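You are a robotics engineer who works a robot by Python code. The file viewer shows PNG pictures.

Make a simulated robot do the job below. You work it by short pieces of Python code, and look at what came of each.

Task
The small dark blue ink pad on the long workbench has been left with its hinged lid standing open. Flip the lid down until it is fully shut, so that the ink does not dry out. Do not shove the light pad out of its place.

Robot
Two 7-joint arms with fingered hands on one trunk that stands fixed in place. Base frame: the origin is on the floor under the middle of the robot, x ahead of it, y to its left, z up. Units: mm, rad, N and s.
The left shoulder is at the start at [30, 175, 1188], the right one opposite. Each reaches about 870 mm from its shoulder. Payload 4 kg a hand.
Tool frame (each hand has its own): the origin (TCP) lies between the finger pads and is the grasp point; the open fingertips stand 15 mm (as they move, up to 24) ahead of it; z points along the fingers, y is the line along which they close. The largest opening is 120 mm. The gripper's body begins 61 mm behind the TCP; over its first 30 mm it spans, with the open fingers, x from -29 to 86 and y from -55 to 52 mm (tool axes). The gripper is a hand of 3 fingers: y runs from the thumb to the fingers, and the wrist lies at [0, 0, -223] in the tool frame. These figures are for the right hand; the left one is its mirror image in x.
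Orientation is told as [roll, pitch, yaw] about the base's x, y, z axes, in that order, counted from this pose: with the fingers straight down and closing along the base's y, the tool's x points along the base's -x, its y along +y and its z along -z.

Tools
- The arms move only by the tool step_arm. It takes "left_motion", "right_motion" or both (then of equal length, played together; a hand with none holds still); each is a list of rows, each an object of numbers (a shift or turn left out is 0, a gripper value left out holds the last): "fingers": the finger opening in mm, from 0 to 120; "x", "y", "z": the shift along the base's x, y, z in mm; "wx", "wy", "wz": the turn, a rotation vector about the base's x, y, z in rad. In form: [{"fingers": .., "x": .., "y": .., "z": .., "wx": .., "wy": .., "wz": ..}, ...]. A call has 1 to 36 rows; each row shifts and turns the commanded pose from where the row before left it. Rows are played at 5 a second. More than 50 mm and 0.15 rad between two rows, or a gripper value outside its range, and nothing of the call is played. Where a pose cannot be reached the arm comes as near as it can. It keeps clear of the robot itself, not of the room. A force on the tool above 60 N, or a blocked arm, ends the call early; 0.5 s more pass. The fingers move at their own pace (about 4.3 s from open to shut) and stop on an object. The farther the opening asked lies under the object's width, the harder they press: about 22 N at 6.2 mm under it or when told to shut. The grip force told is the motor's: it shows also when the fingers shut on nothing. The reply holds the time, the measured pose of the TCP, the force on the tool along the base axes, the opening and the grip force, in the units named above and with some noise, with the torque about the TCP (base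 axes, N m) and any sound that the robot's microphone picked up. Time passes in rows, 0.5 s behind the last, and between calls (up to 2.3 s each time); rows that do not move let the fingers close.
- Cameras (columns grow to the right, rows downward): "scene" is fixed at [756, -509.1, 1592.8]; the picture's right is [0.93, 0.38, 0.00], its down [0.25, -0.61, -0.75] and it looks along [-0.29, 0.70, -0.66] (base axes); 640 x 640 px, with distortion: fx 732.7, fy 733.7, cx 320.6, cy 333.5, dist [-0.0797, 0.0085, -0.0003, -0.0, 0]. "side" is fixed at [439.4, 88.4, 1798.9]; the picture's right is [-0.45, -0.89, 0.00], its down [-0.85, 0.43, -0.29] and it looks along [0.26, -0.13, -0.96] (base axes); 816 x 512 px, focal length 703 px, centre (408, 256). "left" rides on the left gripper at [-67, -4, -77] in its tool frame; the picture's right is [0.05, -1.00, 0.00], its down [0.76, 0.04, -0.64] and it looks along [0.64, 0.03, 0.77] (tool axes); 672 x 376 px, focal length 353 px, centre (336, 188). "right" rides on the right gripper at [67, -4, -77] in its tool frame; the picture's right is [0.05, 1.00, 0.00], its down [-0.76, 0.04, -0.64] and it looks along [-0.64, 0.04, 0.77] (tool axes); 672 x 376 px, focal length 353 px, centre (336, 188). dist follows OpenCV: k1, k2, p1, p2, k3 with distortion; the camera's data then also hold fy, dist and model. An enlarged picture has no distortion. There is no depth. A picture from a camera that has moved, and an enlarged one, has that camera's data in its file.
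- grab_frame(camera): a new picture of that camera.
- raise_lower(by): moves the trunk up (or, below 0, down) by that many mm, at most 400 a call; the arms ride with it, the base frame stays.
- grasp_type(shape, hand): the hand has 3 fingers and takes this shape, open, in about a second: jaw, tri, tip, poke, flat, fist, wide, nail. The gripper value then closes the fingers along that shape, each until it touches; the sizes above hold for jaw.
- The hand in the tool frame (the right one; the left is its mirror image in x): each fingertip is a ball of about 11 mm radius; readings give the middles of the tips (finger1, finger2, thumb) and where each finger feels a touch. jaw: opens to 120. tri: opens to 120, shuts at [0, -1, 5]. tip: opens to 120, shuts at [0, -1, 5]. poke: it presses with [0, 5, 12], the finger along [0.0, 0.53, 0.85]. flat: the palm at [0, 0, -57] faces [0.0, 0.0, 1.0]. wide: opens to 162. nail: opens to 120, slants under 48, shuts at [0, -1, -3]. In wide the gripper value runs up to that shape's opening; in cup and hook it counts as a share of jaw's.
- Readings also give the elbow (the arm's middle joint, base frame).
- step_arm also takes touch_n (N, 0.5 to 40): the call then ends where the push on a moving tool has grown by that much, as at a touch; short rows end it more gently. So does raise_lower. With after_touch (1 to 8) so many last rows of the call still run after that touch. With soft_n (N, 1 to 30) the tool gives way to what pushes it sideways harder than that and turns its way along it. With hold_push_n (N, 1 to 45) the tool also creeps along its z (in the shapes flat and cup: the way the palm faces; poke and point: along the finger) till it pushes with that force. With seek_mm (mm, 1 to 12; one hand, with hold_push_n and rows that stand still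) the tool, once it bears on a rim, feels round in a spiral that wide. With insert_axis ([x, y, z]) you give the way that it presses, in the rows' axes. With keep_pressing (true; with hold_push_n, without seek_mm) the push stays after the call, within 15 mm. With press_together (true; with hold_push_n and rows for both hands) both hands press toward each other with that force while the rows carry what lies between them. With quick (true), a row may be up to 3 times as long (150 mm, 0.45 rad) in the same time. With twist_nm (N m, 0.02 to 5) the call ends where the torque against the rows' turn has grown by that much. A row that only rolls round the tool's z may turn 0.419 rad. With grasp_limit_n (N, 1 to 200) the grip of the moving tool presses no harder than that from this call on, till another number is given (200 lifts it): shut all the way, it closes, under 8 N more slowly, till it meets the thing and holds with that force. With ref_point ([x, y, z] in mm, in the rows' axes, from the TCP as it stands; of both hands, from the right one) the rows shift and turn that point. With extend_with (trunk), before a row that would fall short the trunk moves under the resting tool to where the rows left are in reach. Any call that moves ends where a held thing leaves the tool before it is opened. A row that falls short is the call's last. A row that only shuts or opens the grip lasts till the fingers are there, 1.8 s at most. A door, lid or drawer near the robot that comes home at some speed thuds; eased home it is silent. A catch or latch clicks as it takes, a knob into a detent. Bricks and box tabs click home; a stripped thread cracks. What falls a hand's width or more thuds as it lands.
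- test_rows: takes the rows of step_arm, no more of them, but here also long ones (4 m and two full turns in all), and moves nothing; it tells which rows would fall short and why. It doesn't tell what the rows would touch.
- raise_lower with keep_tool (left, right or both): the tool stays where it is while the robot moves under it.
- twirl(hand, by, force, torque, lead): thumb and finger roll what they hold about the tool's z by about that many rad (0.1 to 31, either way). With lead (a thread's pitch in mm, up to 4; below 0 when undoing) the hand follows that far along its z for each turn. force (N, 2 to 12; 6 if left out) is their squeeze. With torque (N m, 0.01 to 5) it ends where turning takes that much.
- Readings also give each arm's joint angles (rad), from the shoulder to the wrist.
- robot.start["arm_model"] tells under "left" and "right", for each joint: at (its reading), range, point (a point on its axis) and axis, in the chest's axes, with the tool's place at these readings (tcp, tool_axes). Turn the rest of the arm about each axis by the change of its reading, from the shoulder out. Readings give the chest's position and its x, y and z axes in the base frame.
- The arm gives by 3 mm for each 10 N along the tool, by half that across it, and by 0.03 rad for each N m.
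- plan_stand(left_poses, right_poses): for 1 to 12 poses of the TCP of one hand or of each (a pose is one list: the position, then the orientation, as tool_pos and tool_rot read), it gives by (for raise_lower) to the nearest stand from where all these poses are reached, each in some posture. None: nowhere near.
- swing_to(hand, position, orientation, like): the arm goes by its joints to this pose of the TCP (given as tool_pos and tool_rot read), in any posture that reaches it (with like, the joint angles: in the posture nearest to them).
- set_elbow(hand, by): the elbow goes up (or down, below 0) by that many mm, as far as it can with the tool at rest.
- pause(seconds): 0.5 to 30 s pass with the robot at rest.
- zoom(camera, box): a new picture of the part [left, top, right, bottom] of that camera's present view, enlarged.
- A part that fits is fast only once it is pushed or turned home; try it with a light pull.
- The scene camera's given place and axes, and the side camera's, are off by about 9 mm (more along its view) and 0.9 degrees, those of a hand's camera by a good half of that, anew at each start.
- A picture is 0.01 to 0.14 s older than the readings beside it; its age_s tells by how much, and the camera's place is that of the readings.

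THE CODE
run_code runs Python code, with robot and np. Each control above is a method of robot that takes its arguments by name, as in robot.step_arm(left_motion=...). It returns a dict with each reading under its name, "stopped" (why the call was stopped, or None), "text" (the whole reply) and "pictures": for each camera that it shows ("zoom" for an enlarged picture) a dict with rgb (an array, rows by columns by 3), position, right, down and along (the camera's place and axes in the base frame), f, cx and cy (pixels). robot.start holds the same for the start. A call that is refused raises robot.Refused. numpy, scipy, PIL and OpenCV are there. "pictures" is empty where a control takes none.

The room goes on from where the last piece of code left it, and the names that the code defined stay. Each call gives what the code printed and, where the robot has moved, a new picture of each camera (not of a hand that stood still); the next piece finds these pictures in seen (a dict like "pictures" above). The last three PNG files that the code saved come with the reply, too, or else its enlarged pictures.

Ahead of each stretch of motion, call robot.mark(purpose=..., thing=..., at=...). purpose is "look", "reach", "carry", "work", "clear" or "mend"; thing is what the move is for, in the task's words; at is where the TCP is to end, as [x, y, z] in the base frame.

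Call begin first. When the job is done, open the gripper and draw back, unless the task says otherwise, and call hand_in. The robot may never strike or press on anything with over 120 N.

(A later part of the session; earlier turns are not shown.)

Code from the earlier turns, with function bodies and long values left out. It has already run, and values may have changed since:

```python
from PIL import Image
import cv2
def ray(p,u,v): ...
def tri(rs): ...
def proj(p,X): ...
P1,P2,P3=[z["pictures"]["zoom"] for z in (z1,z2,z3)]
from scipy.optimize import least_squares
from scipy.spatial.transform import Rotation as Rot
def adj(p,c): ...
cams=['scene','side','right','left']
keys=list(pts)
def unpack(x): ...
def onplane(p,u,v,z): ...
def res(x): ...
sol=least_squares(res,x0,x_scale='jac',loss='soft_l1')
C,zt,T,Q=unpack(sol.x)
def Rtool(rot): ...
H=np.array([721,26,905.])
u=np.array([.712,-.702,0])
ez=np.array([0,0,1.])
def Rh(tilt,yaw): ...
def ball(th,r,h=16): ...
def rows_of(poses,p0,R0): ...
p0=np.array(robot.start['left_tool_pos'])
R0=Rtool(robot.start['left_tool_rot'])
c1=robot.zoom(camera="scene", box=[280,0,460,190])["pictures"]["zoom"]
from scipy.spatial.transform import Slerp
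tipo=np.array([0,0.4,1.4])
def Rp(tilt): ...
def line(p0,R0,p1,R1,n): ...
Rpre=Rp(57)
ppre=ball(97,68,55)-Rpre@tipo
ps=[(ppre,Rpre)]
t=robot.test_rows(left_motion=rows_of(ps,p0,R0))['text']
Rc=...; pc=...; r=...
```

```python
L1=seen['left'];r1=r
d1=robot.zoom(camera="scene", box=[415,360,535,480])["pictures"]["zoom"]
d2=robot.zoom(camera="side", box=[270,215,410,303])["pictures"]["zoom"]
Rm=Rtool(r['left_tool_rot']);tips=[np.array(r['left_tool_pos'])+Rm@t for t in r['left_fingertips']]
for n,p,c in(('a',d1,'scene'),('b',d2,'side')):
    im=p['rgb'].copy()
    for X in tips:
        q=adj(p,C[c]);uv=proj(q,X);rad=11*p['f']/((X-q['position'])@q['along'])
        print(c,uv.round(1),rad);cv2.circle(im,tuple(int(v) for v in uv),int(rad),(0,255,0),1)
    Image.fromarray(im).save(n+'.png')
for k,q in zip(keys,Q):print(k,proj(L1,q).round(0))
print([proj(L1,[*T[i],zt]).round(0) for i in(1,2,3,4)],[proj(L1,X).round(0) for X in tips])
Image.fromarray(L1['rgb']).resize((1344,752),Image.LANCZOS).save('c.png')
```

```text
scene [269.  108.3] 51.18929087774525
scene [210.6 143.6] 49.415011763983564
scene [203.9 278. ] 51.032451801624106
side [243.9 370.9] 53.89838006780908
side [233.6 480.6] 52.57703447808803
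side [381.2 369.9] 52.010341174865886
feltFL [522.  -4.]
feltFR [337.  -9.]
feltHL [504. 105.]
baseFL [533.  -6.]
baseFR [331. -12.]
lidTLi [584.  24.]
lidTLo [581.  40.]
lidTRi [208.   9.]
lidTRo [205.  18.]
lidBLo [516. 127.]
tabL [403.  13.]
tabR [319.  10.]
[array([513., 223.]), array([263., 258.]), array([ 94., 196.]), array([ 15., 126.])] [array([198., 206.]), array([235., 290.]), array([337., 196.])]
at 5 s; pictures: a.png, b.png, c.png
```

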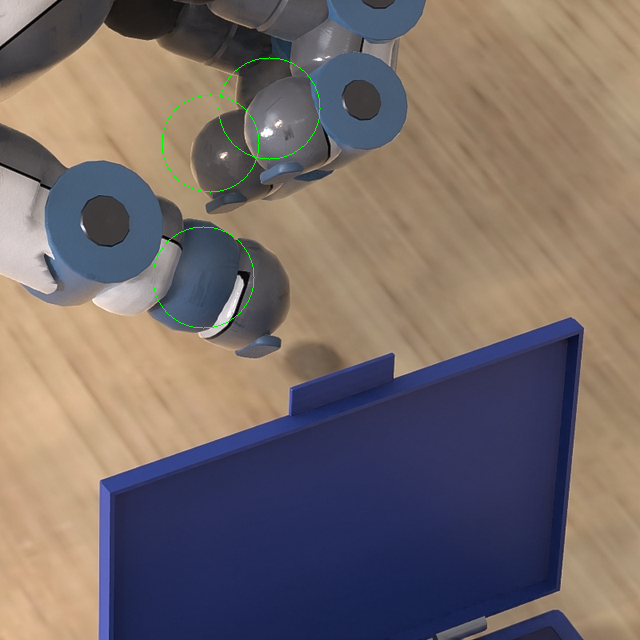

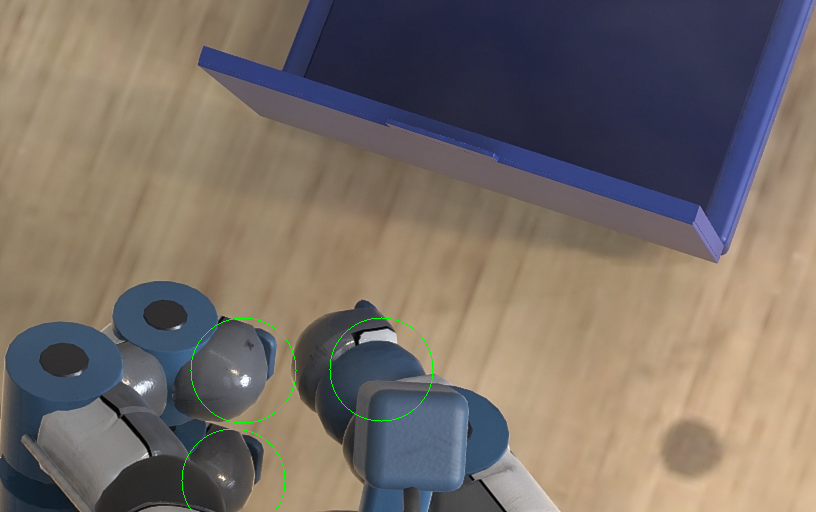

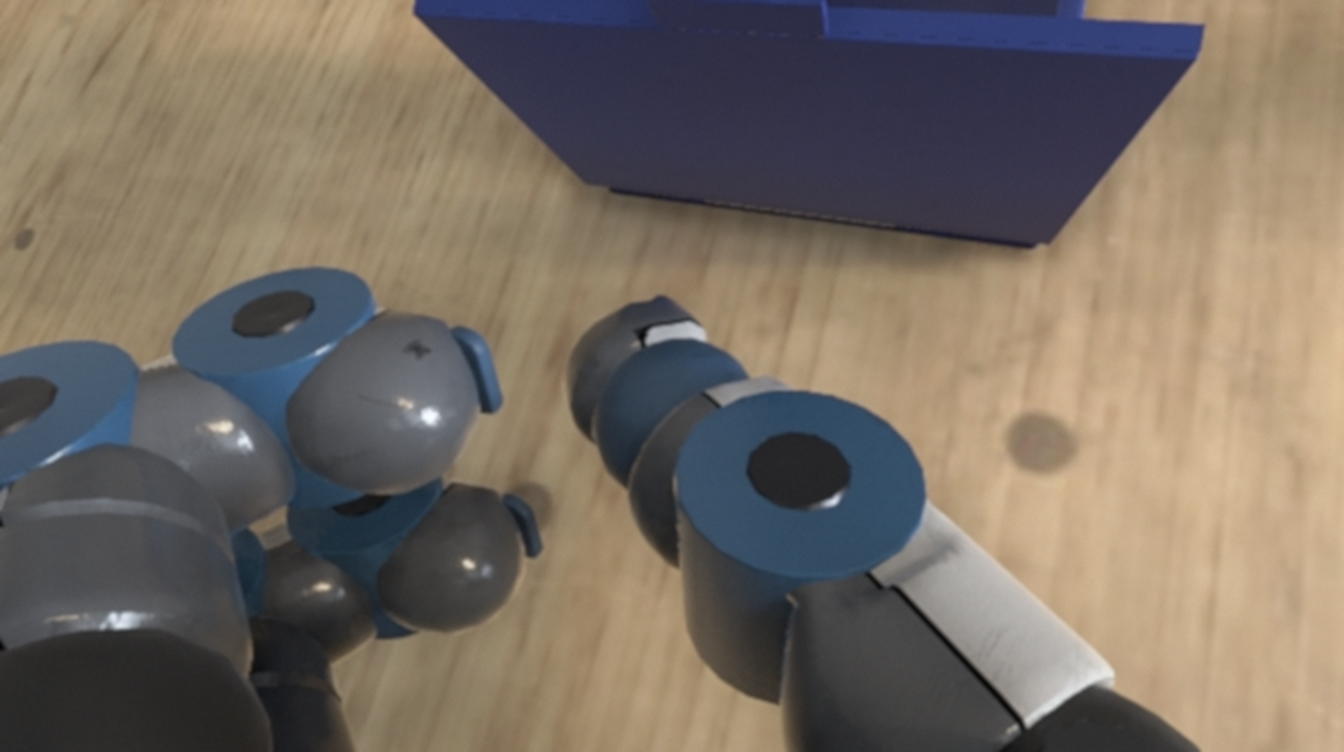

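```python
exq={'lidTLi':(601,13),'lidTLo':(598,29),'lidTRo':(207.5,6),'lidBLo':(524,121.5),'tabL':(411,1)}
ext={1:(520.5,221),2:(264,251),4:(12,119.5)}
def res2(x):
    C,zt,T,Q=unpack(x);r=list(res(x))
    for k,uv in exq.items(): r+=list((proj(adj(L1,C['left']),Q[keys.index(k)])-uv)/1.2)
    for i,uv in ext.items(): r+=list((proj(adj(L1,C['left']),[*T[i],zt])-uv)/1.5)
    for X,a1,a2,a3 in zip(tips,((288,122),(232,157),(240,290)),((225,370),(212,472),(345,362)),((198,200),(228,279),(320,190))):
        r+=list((proj(adj(d1,C['scene']),X)-a1)/7)+list((proj(adj(d2,C['side']),X)-a2)/7)+list((proj(adj(L1,C['left']),X)-a3)/6)
    return np.array(r)
sol2=least_squares(res2,sol.x,x_scale='jac',loss='soft_l1')
C,zt,T,Q=unpack(sol2.x)
sd=np.sqrt(np.diag(np.linalg.inv(sol2.jac.T@sol2.jac)))
print('zt',zt,sd[24],'cost',sol2.cost,len(sol2.fun),sd[-3:],np.abs(sol2.fun).max())
for c in cams:print(c,C[c][:3].round(1),np.degrees(C[c][3:]).round(2))
Wd=dict(zip(keys,Q))
ax=Wd['lidTRo']-Wd['lidTLo']+Wd['feltFR']-Wd['feltFL'];ax[2]=0;ax/=np.linalg.norm(ax);u=np.cross(ax,ez)
for zz in(-1,0,1):
  print('hinge',[onplane(adj(P1,C['scene']),*uv,Wd['feltFL'][2]+zz).round(1) for uv in((139,369),(360,287))])
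H=np.mean([onplane(adj(P1,C['scene']),*uv,Wd['feltFL'][2]) for uv in((139,369),(360,287))],axis=0)
print(H,ax,u)
for k,q in Wd.items():print(k,q.round(1),(np.array([u,ax,ez])@(q-H)).round(1))
print('thumb',np.array([u,ax,ez])@(tips[2]-H))
```

```text
zt 897.7316245286407 1.6760092422187507 cost 22.855561115466323 183 [0.87499784 0.9852532  1.53518497] 2.289378697451904
scene [ -4.1  -0.  -11.4] [-0.24  0.29  0.42]
side [-2.9 -1.7  6.1] [-0.03  0.6   0.51]
right [-5.1 -0.6  4.6] [ 0.02  0.16 -0.3 ]
left [-4.  -1.2  1.5] [-0.31 -0.12  0.41]
hinge [array([692. ,  -4.2, 909.6]), array([743.9,  48.4, 909.6])]
hinge [array([692.1,  -4.9, 910.6]), array([743.9,  47.6, 910.6])]
hinge [array([692.2,  -5.7, 911.6]), array([743.9,  46.8, 911.6])]
[718.00926829  21.33120075 910.60154103] [0.70600658 0.70820527 0.        ] [ 0.70820527 -0.70600658  0.        ]
feltFL [731.9 -62.1 910.6] [ 68.8 -49.3   0. ]
feltFR [801.4   7.6 910.6] [68.8 49.1  0. ]
feltHL [687.9 -18.3 910.6] [  6.6 -49.3   0. ]
baseFL [731.2 -69.1 907.4] [ 73.2 -54.7  -3.2]
baseFR [808.    8.7 908.9] [72.7 54.5 -1.7]
lidTLi [669.4  -9.3 983.6] [-12.8 -56.   73. ]
lidTLo [666.6  -6.4 983. ] [-16.8 -55.9  72.4]
lidTRi [747.6  69.8 983.7] [-13.2  55.2  73.1]
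lidTRo [744.9  72.2 983.6] [-16.9  55.   73. ]
lidBLo [676.1 -15.5 911.7] [ -3.7 -55.6   1.1]
tabL [696.5  25.3 990.3] [-18.1 -12.4  79.7]
tabR [713.4  42.  990.4] [-17.9  11.3  79.8]
thumb [-64.4420085    2.92055927  55.54404143]
at 5 s; pictures: none, as the robot has not moved
```

```python
def arcpose(th,h=15):
    s=th/100.5;R=Rp(40+17*s);return (ball(th,54+15*s,h)-R@tipo,R)
pa,Ra=arcpose(100.5,18)
ps=[(pc+(pa-pc)*s,Ra) for s in(.15,.4,.65,.86,1)]+[arcpose(th) for th in np.linspace(99,45,15)]
robot.mark(purpose="work",thing="the ink pad's lid",at=[float(v) for v in ps[-1][0]])
r=robot.step_arm(left_motion=rows_of(ps,pc,Rc),touch_n=5);print(r['stopped'],r['text'],ps[-1][0])
pc,Rc=ps[-1]
e1=robot.zoom(camera="scene", box=[415,405,575,565])["pictures"]["zoom"];Image.fromarray(e1['rgb']).save('a.png')
e2=robot.zoom(camera="side", box=[290,165,426,275])["pictures"]["zoom"];Image.fromarray(e2['rgb']).save('b.png')
```

```text
None t: 10.2
left_tool_pos: [739.1, -2.5, 964.7]
left_tool_rot: [0.348, -0.833, -0.777]
left_ft_force: [0.5, -0.4, 1.0]
left_ft_torque: [-0.02, -0.01, -0.01]
left_width: 0.0
left_gripper_force: 0.1
left_shape: poke
left_fingertips: [[-15.3, 28.4, -18.2], [16.7, 27.9, -18.2], [0.8, -1.4, 1.6]]
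left_joint angles: [-0.358, 1.227, -0.358, 1.23, -0.646, -0.124, 1.845]
left_elbow: [338.8, 105.5, 1296.7]
right_tool_pos: [459.4, -243.4, 1202.9]
right_tool_rot: [0.002, 0.001, -0.001]
right_ft_force: [0.1, -0.3, -0.9]
right_ft_torque: [-0.01, -0.03, 0.0]
right_width: 119.8
right_gripper_force: 0.1
right_shape: jaw
right_fingertips: [[14.1, 69.8, 4.9], [-15.1, 69.8, 4.9], [-0.1, -73.1, 2.8]]
right_joint angles: [-0.054, 0.279, -0.016, 1.607, -0.361, 1.286, -1.424]
right_elbow: [156.3, -275.5, 1480.5]
left joints allow a turn about the tool's z of: [6.283, -4.538]
trunk travel left (down, up): [-249.0, 291.0]
chest position: [0.6, -0.2, 1186.2]
chest axes: [[1.0, 0.0001, -0.0005], [-0.0001, 1.0, 0.0], [0.0005, 0.0, 1.0]] [739.68294353  -1.48870063 964.93579393]
at 10 s; pictures: scene, left, side, a.png, b.png
```

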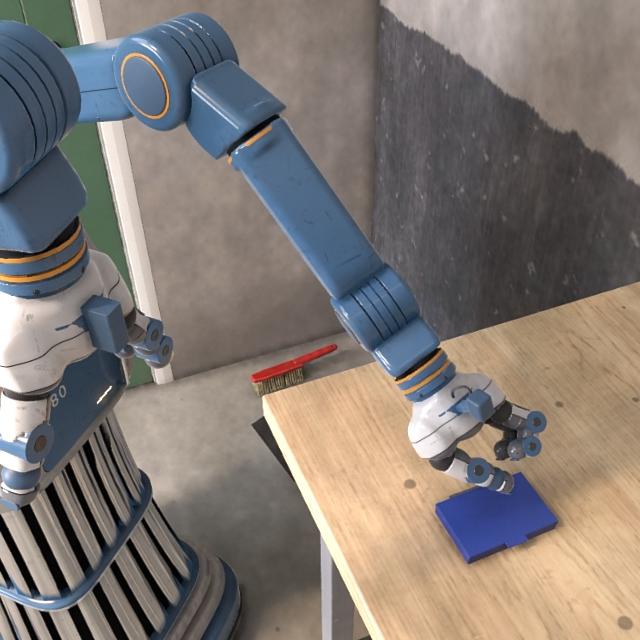

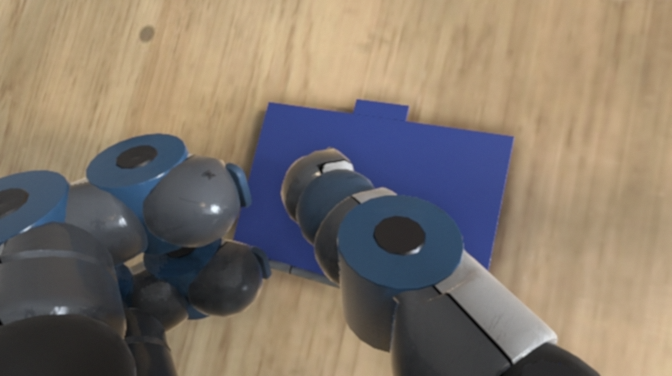

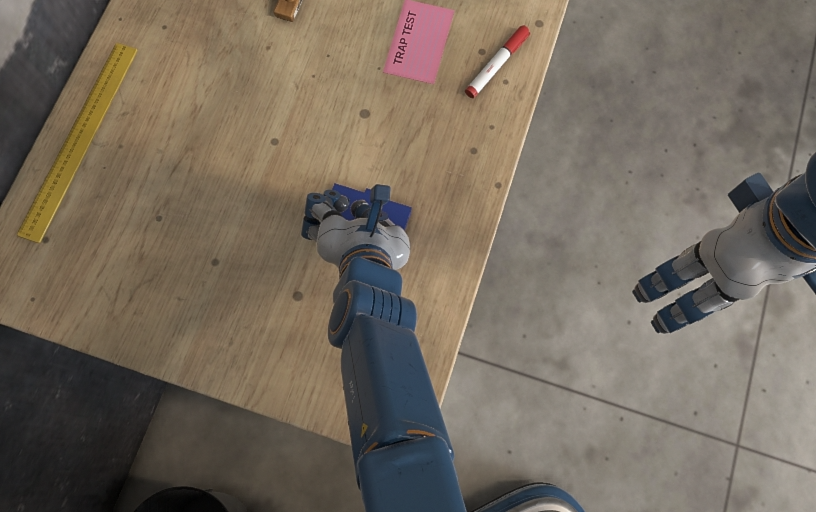

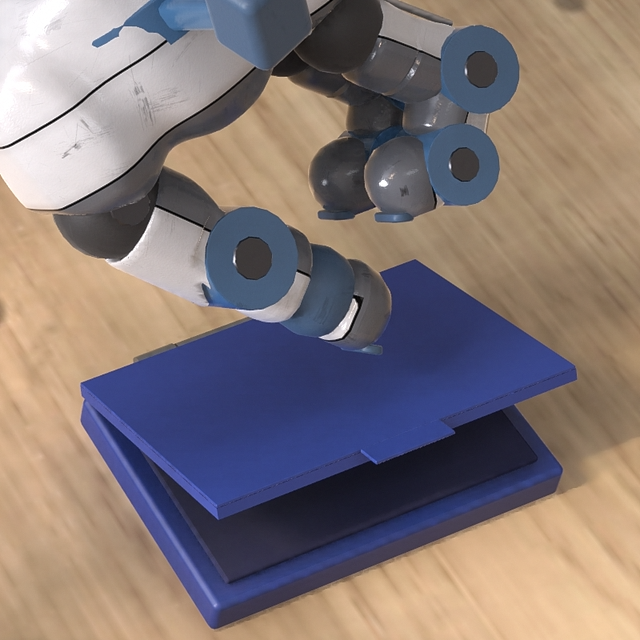

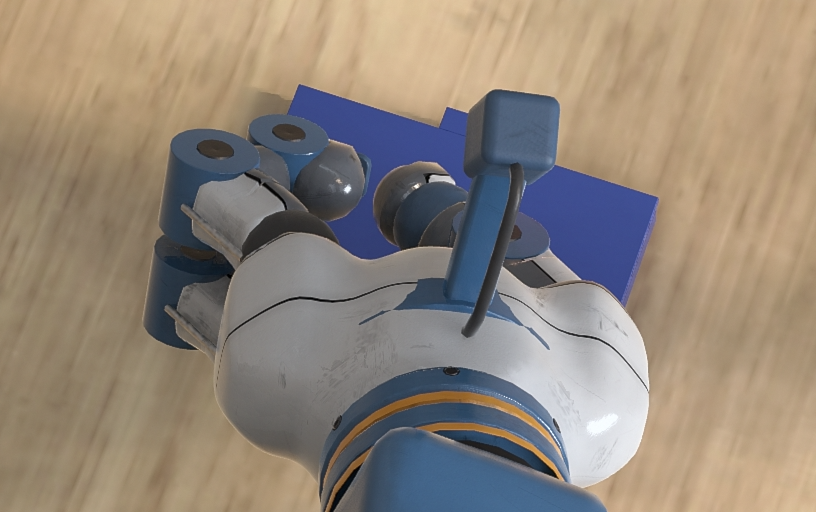

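```python
X,e=tri([ray(adj(e1,C['scene']),218,507),ray(adj(e2,C['side']),657,197),ray(adj(seen['left'],C['left']),513,137)])
l=np.array([u,ax,ez])@(X-H);print(l,e,np.degrees(np.arctan2(l[2],l[0]))-2.8)
def arc2(th):
    s=th/45;R=Rp(40+7.6*s);return (ball(th,58+3*s,15)-R@tipo,R)
ps=[arc2(th) for th in (41,37,33,29,25,21,17,13,10,7,5,3,1.5,0)]
pe,Re=ps[-1]
ps+=[(pe-ez*k,Re) for k in (1,2,3,4,5,6,7)]
robot.mark(purpose="work",thing="the ink pad's lid",at=[float(v) for v in pe])
r=robot.step_arm(left_motion=rows_of(ps,pc,Rc),touch_n=6);print(r['stopped'],r['text'],pe)
e1=robot.zoom(camera="scene", box=[425,440,565,580])["pictures"]["zoom"];Image.fromarray(e1['rgb']).save('a.png')
e3=robot.zoom(camera="right", box=[430,165,540,255])["pictures"]["zoom"];Image.fromarray(e3['rgb']).save('b.png')
```

```text
[ 63.40179725 -54.8094861   28.79900171] [1.4, 3.5, 2.4] 21.628976194566498
stopped in row 15 (left hand): the force on the tool changed by as much as was asked; the commanded pose now lies on the row's line, as far along as the tool got t: 14.0
left_tool_pos: [756.1, -19.7, 932.7]
left_tool_rot: [0.356, -0.712, -0.783]
left_ft_force: [0.7, 0.9, 2.8]
left_ft_torque: [0.0, -0.04, 0.0]
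left_width: 0.0
left_gripper_force: 0.0
left_shape: poke
left_fingertips: [[-15.3, 28.4, -18.2], [16.7, 27.9, -18.2], [0.0, 0.3, 0.4]]
left_touch: [-, -, [7.6, -1.9, 16.0]]
left_joint angles: [-0.255, 1.367, -0.143, 0.934, -0.714, 0.18, 1.724]
left_elbow: [353.5, 112.9, 1245.6]
right_tool_pos: [459.0, -243.4, 1203.1]
right_tool_rot: [0.002, 0.001, -0.001]
right_ft_force: [-0.5, -0.5, 0.3]
right_ft_torque: [-0.01, -0.02, 0.0]
right_width: 119.8
right_gripper_force: 0.1
right_shape: jaw
right_fingertips: [[14.1, 69.8, 4.9], [-15.1, 69.8, 4.9], [-0.1, -73.1, 2.8]]
right_joint angles: [-0.054, 0.279, -0.016, 1.607, -0.361, 1.288, -1.424]
right_elbow: [156.3, -275.5, 1480.5]
left joints allow a turn about the tool's z of: [5.061, -2.618]
trunk travel left (down, up): [-249.0, 291.0]
chest position: [0.3, -0.1, 1186.2]
chest axes: [[1.0, 0.0, -0.0001], [0.0, 1.0, -0.0001], [0.0001, 0.0001, 1.0]]
stopped in row 15 (left hand): the force on the tool changed by as much as was asked; the commanded pose now lies on the row's line, as far along as the tool got [757.94554288 -19.69373653 926.50452481]
at 14 s; pictures: scene, left, side, a.png, b.png
```

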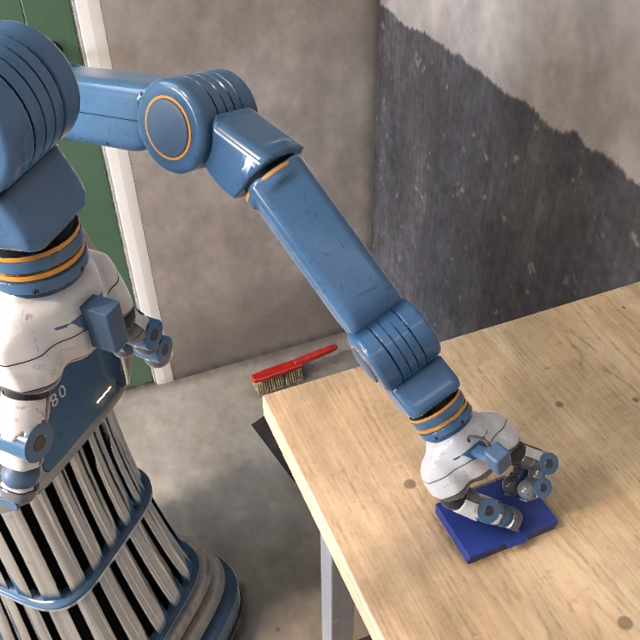

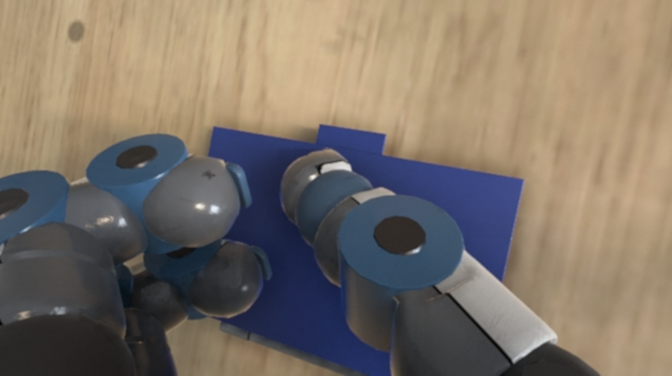

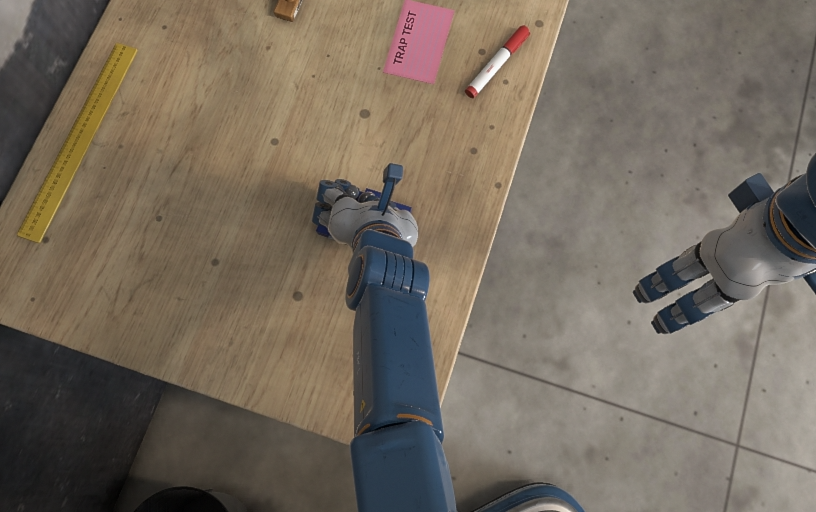

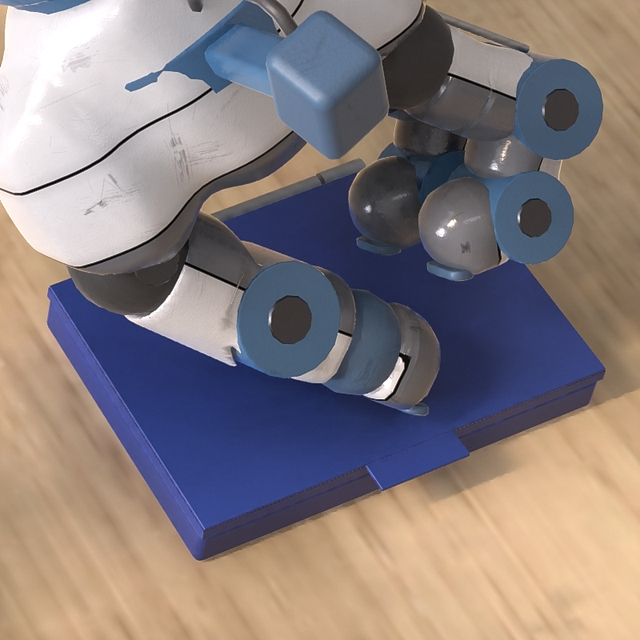

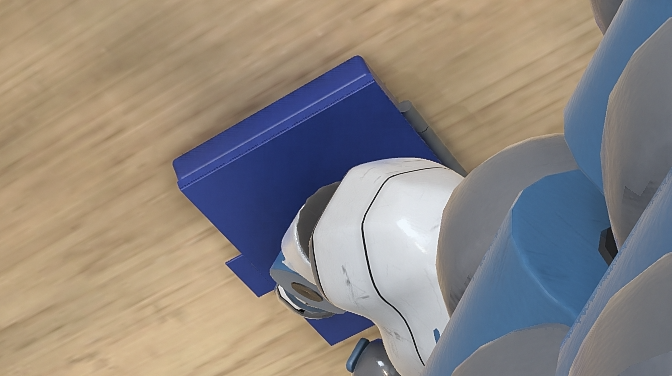

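```python
g1=robot.zoom(camera="scene", box=[425,495,500,570])["pictures"]["zoom"]
g3=robot.zoom(camera="right", box=[440,174,504,214])["pictures"]["zoom"]
for n,g in(('a',g1),('b',g3)):
    Image.fromarray((255*(g['rgb']/255.)**0.6).astype('uint8')).save(n+'.png')
B=np.array([u,ax,ez])
for nm,o in {'FL':[(e1,'scene',206,529),(e3,'right',181,191),(seen['left'],'left',523,180)],'FR':[(e1,'scene',606,370),(e3,'right',331,346),(seen['left'],'left',214,126)],'HL':[(e1,'scene',48,286),(e3,'right',375,81)],'FL2':[(e1,'scene',206,529),(e3,'right',181,191)]}.items():
    X,e=tri([ray(adj(p,C[c]),a_,b_) for p,c,a_,b_ in o]);print(nm,(B@(X-H)).round(1),e)
```

```text
FL [ 72.3 -56.    2.6] [2.0, 1.7, 3.4]
FR [72.4 56.1  0.9] [0.9, 2.2, 3.0]
HL [  1.6 -56.5   3.2] [0.1, 0.1]
FL2 [ 74.1 -55.4   2.6] [0.3, 0.3]
at 14 s; pictures: a.png, b.png
```

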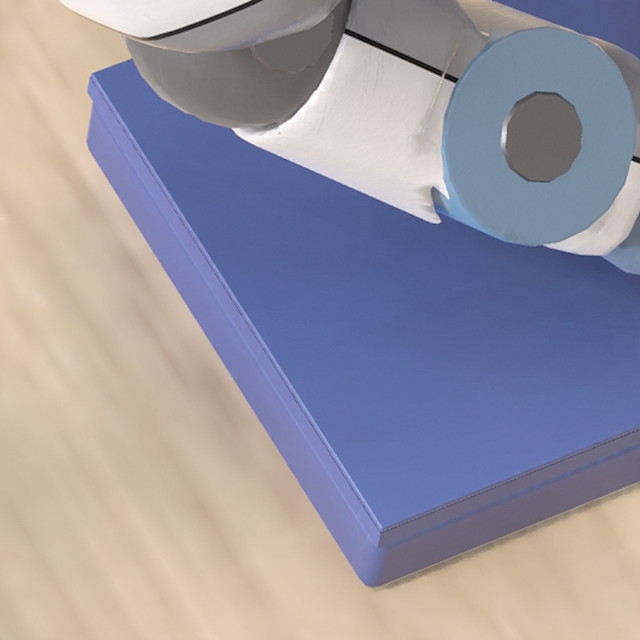

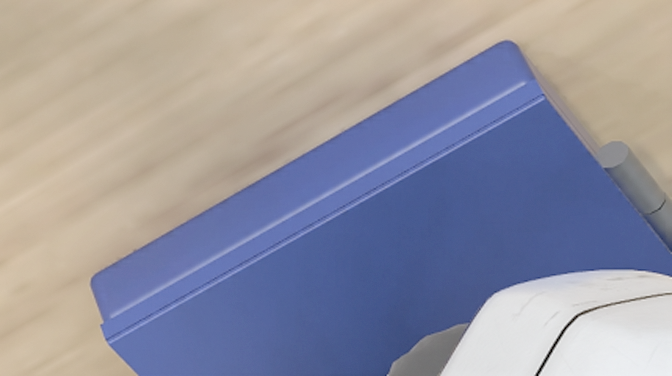

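```python
pn=np.array(r['left_tool_pos'])
ups=[4,9,15,20,22,22,20,15,9,4];backs=[0,0,4,10,18,24,26,22,12,4]
rows=[dict(x=float(-u[0]*b_),y=float(-u[1]*b_),z=float(z_)) for z_,b_ in zip(ups,backs)]
robot.mark(purpose="clear",thing="the ink pad's lid",at=[float(v) for v in pn+ez*sum(ups)-u*sum(backs)])
r=robot.step_arm(left_motion=rows);print(r['stopped'],r['text'])
g1b=robot.zoom(camera="scene", box=[425,495,500,570])["pictures"]["zoom"]
g2b=robot.zoom(camera="scene", box=[415,405,575,565])["pictures"]["zoom"]
g3b=robot.zoom(camera="right", box=[440,174,504,214])["pictures"]["zoom"]
for n,g in(('a',g1b),('b',g3b),('c',g2b)):
    Image.fromarray((255*(g['rgb']/255.)**0.6).astype('uint8')).save(n+'.png')
```

```text
None t: 16.4
left_tool_pos: [673.5, 64.5, 1071.3]
left_tool_rot: [0.347, -0.697, -0.779]
left_ft_force: [-0.2, 0.1, 0.7]
left_ft_torque: [0.0, 0.01, 0.0]
left_width: 0.0
left_gripper_force: 0.0
left_shape: poke
left_fingertips: [[-15.3, 28.4, -18.2], [16.7, 27.9, -18.2], [-0.9, -1.6, 2.9]]
left_joint angles: [-0.319, 0.789, -0.23, 1.588, -0.703, 0.091, 1.681]
left_elbow: [279.2, 177.5, 1407.2]
right_tool_pos: [459.3, -243.4, 1202.9]
right_tool_rot: [0.002, 0.001, -0.001]
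right_ft_force: [0.5, -0.2, -0.6]
right_ft_torque: [0.0, -0.04, 0.01]
right_width: 119.8
right_gripper_force: 0.1
right_shape: jaw
right_fingertips: [[14.1, 69.8, 4.9], [-15.1, 69.8, 4.9], [-0.1, -73.1, 2.8]]
right_joint angles: [-0.054, 0.279, -0.016, 1.607, -0.36, 1.288, -1.424]
right_elbow: [156.3, -275.5, 1480.5]
left joints allow a turn about the tool's z of: [5.236, -3.142]
trunk travel left (down, up): [-249.0, 291.0]
chest position: [0.6, -0.1, 1186.2]
chest axes: [[1.0, 0.0, -0.0004], [0.0, 1.0, -0.0001], [0.0004, 0.0001, 1.0]]
at 16 s; pictures: scene, left, side, a.png, b.png, c.png
```

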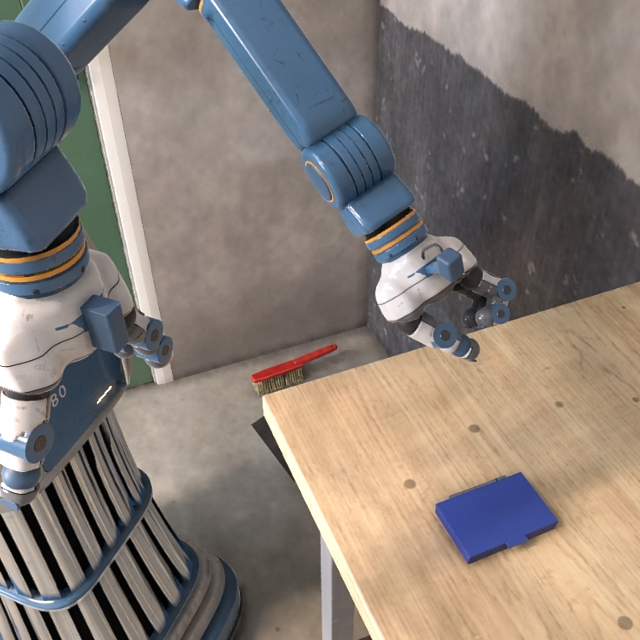

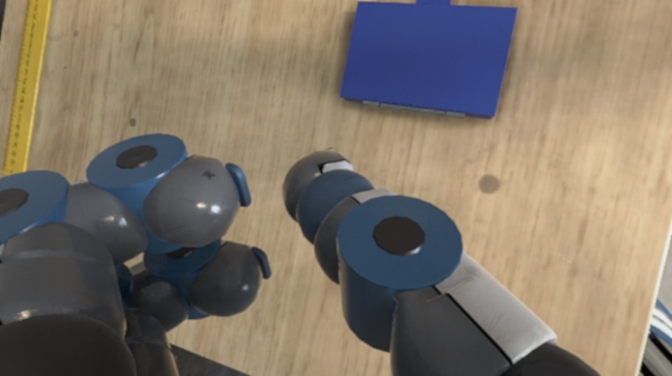

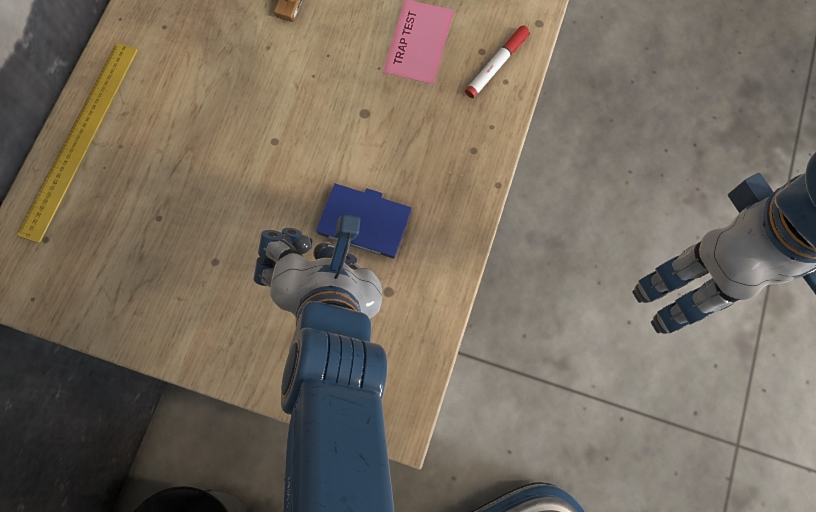

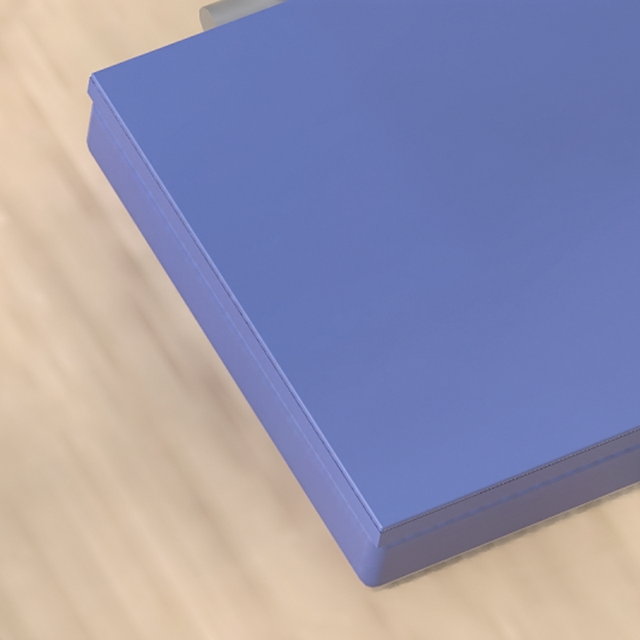

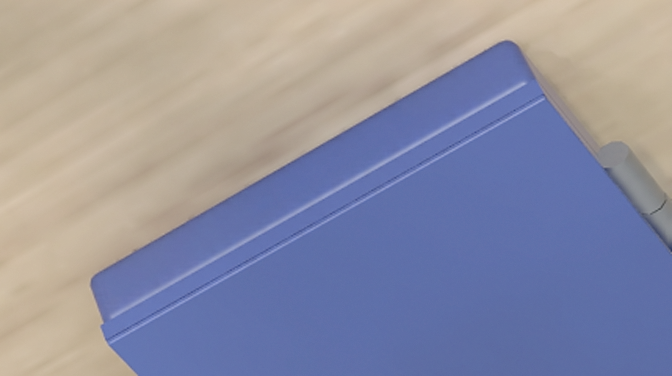

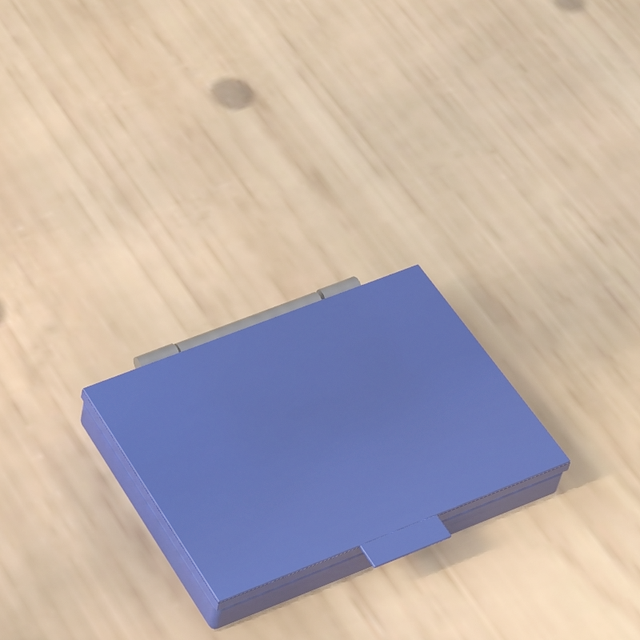

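```python
robot.mark(purpose="clear",thing="the ink pad's lid",at=[float(v) for v in r['left_tool_pos']])
r=robot.grasp_type(shape="jaw",hand="left");print(r['left_width'],r['left_tool_pos'],r['stopped'])
```

```text
119.9 [673.7, 64.5, 1071.3] None
at 17 s; pictures: scene, left, side
```

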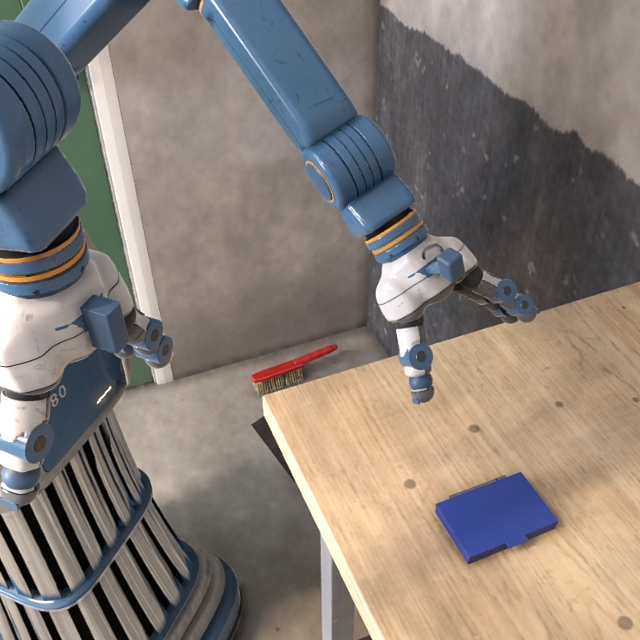

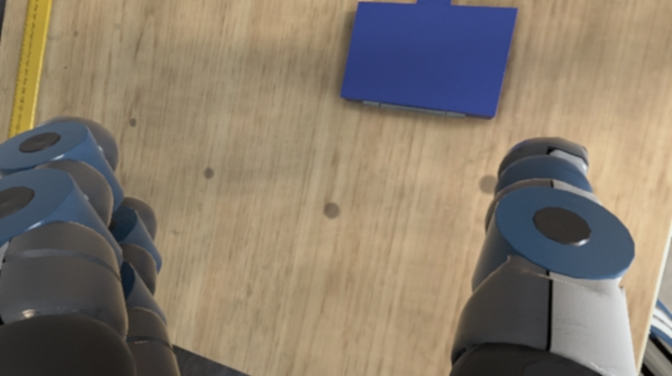

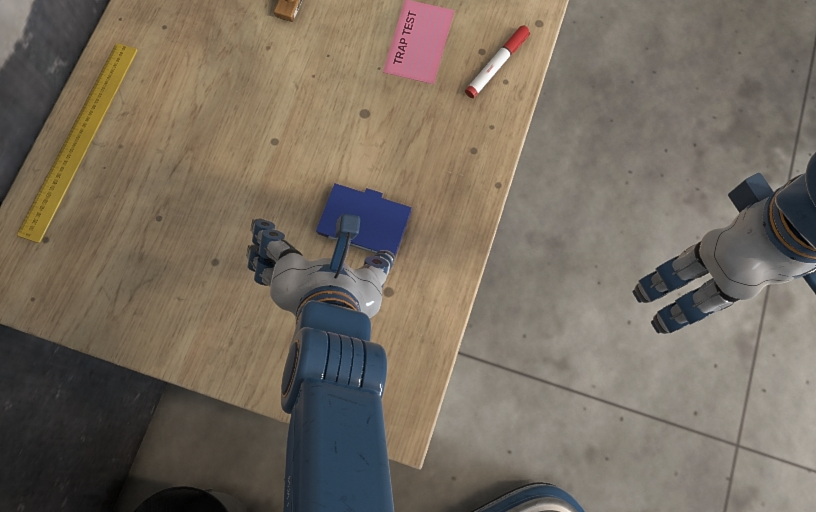

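Request:
hand_in()

```text
Handed in.
```

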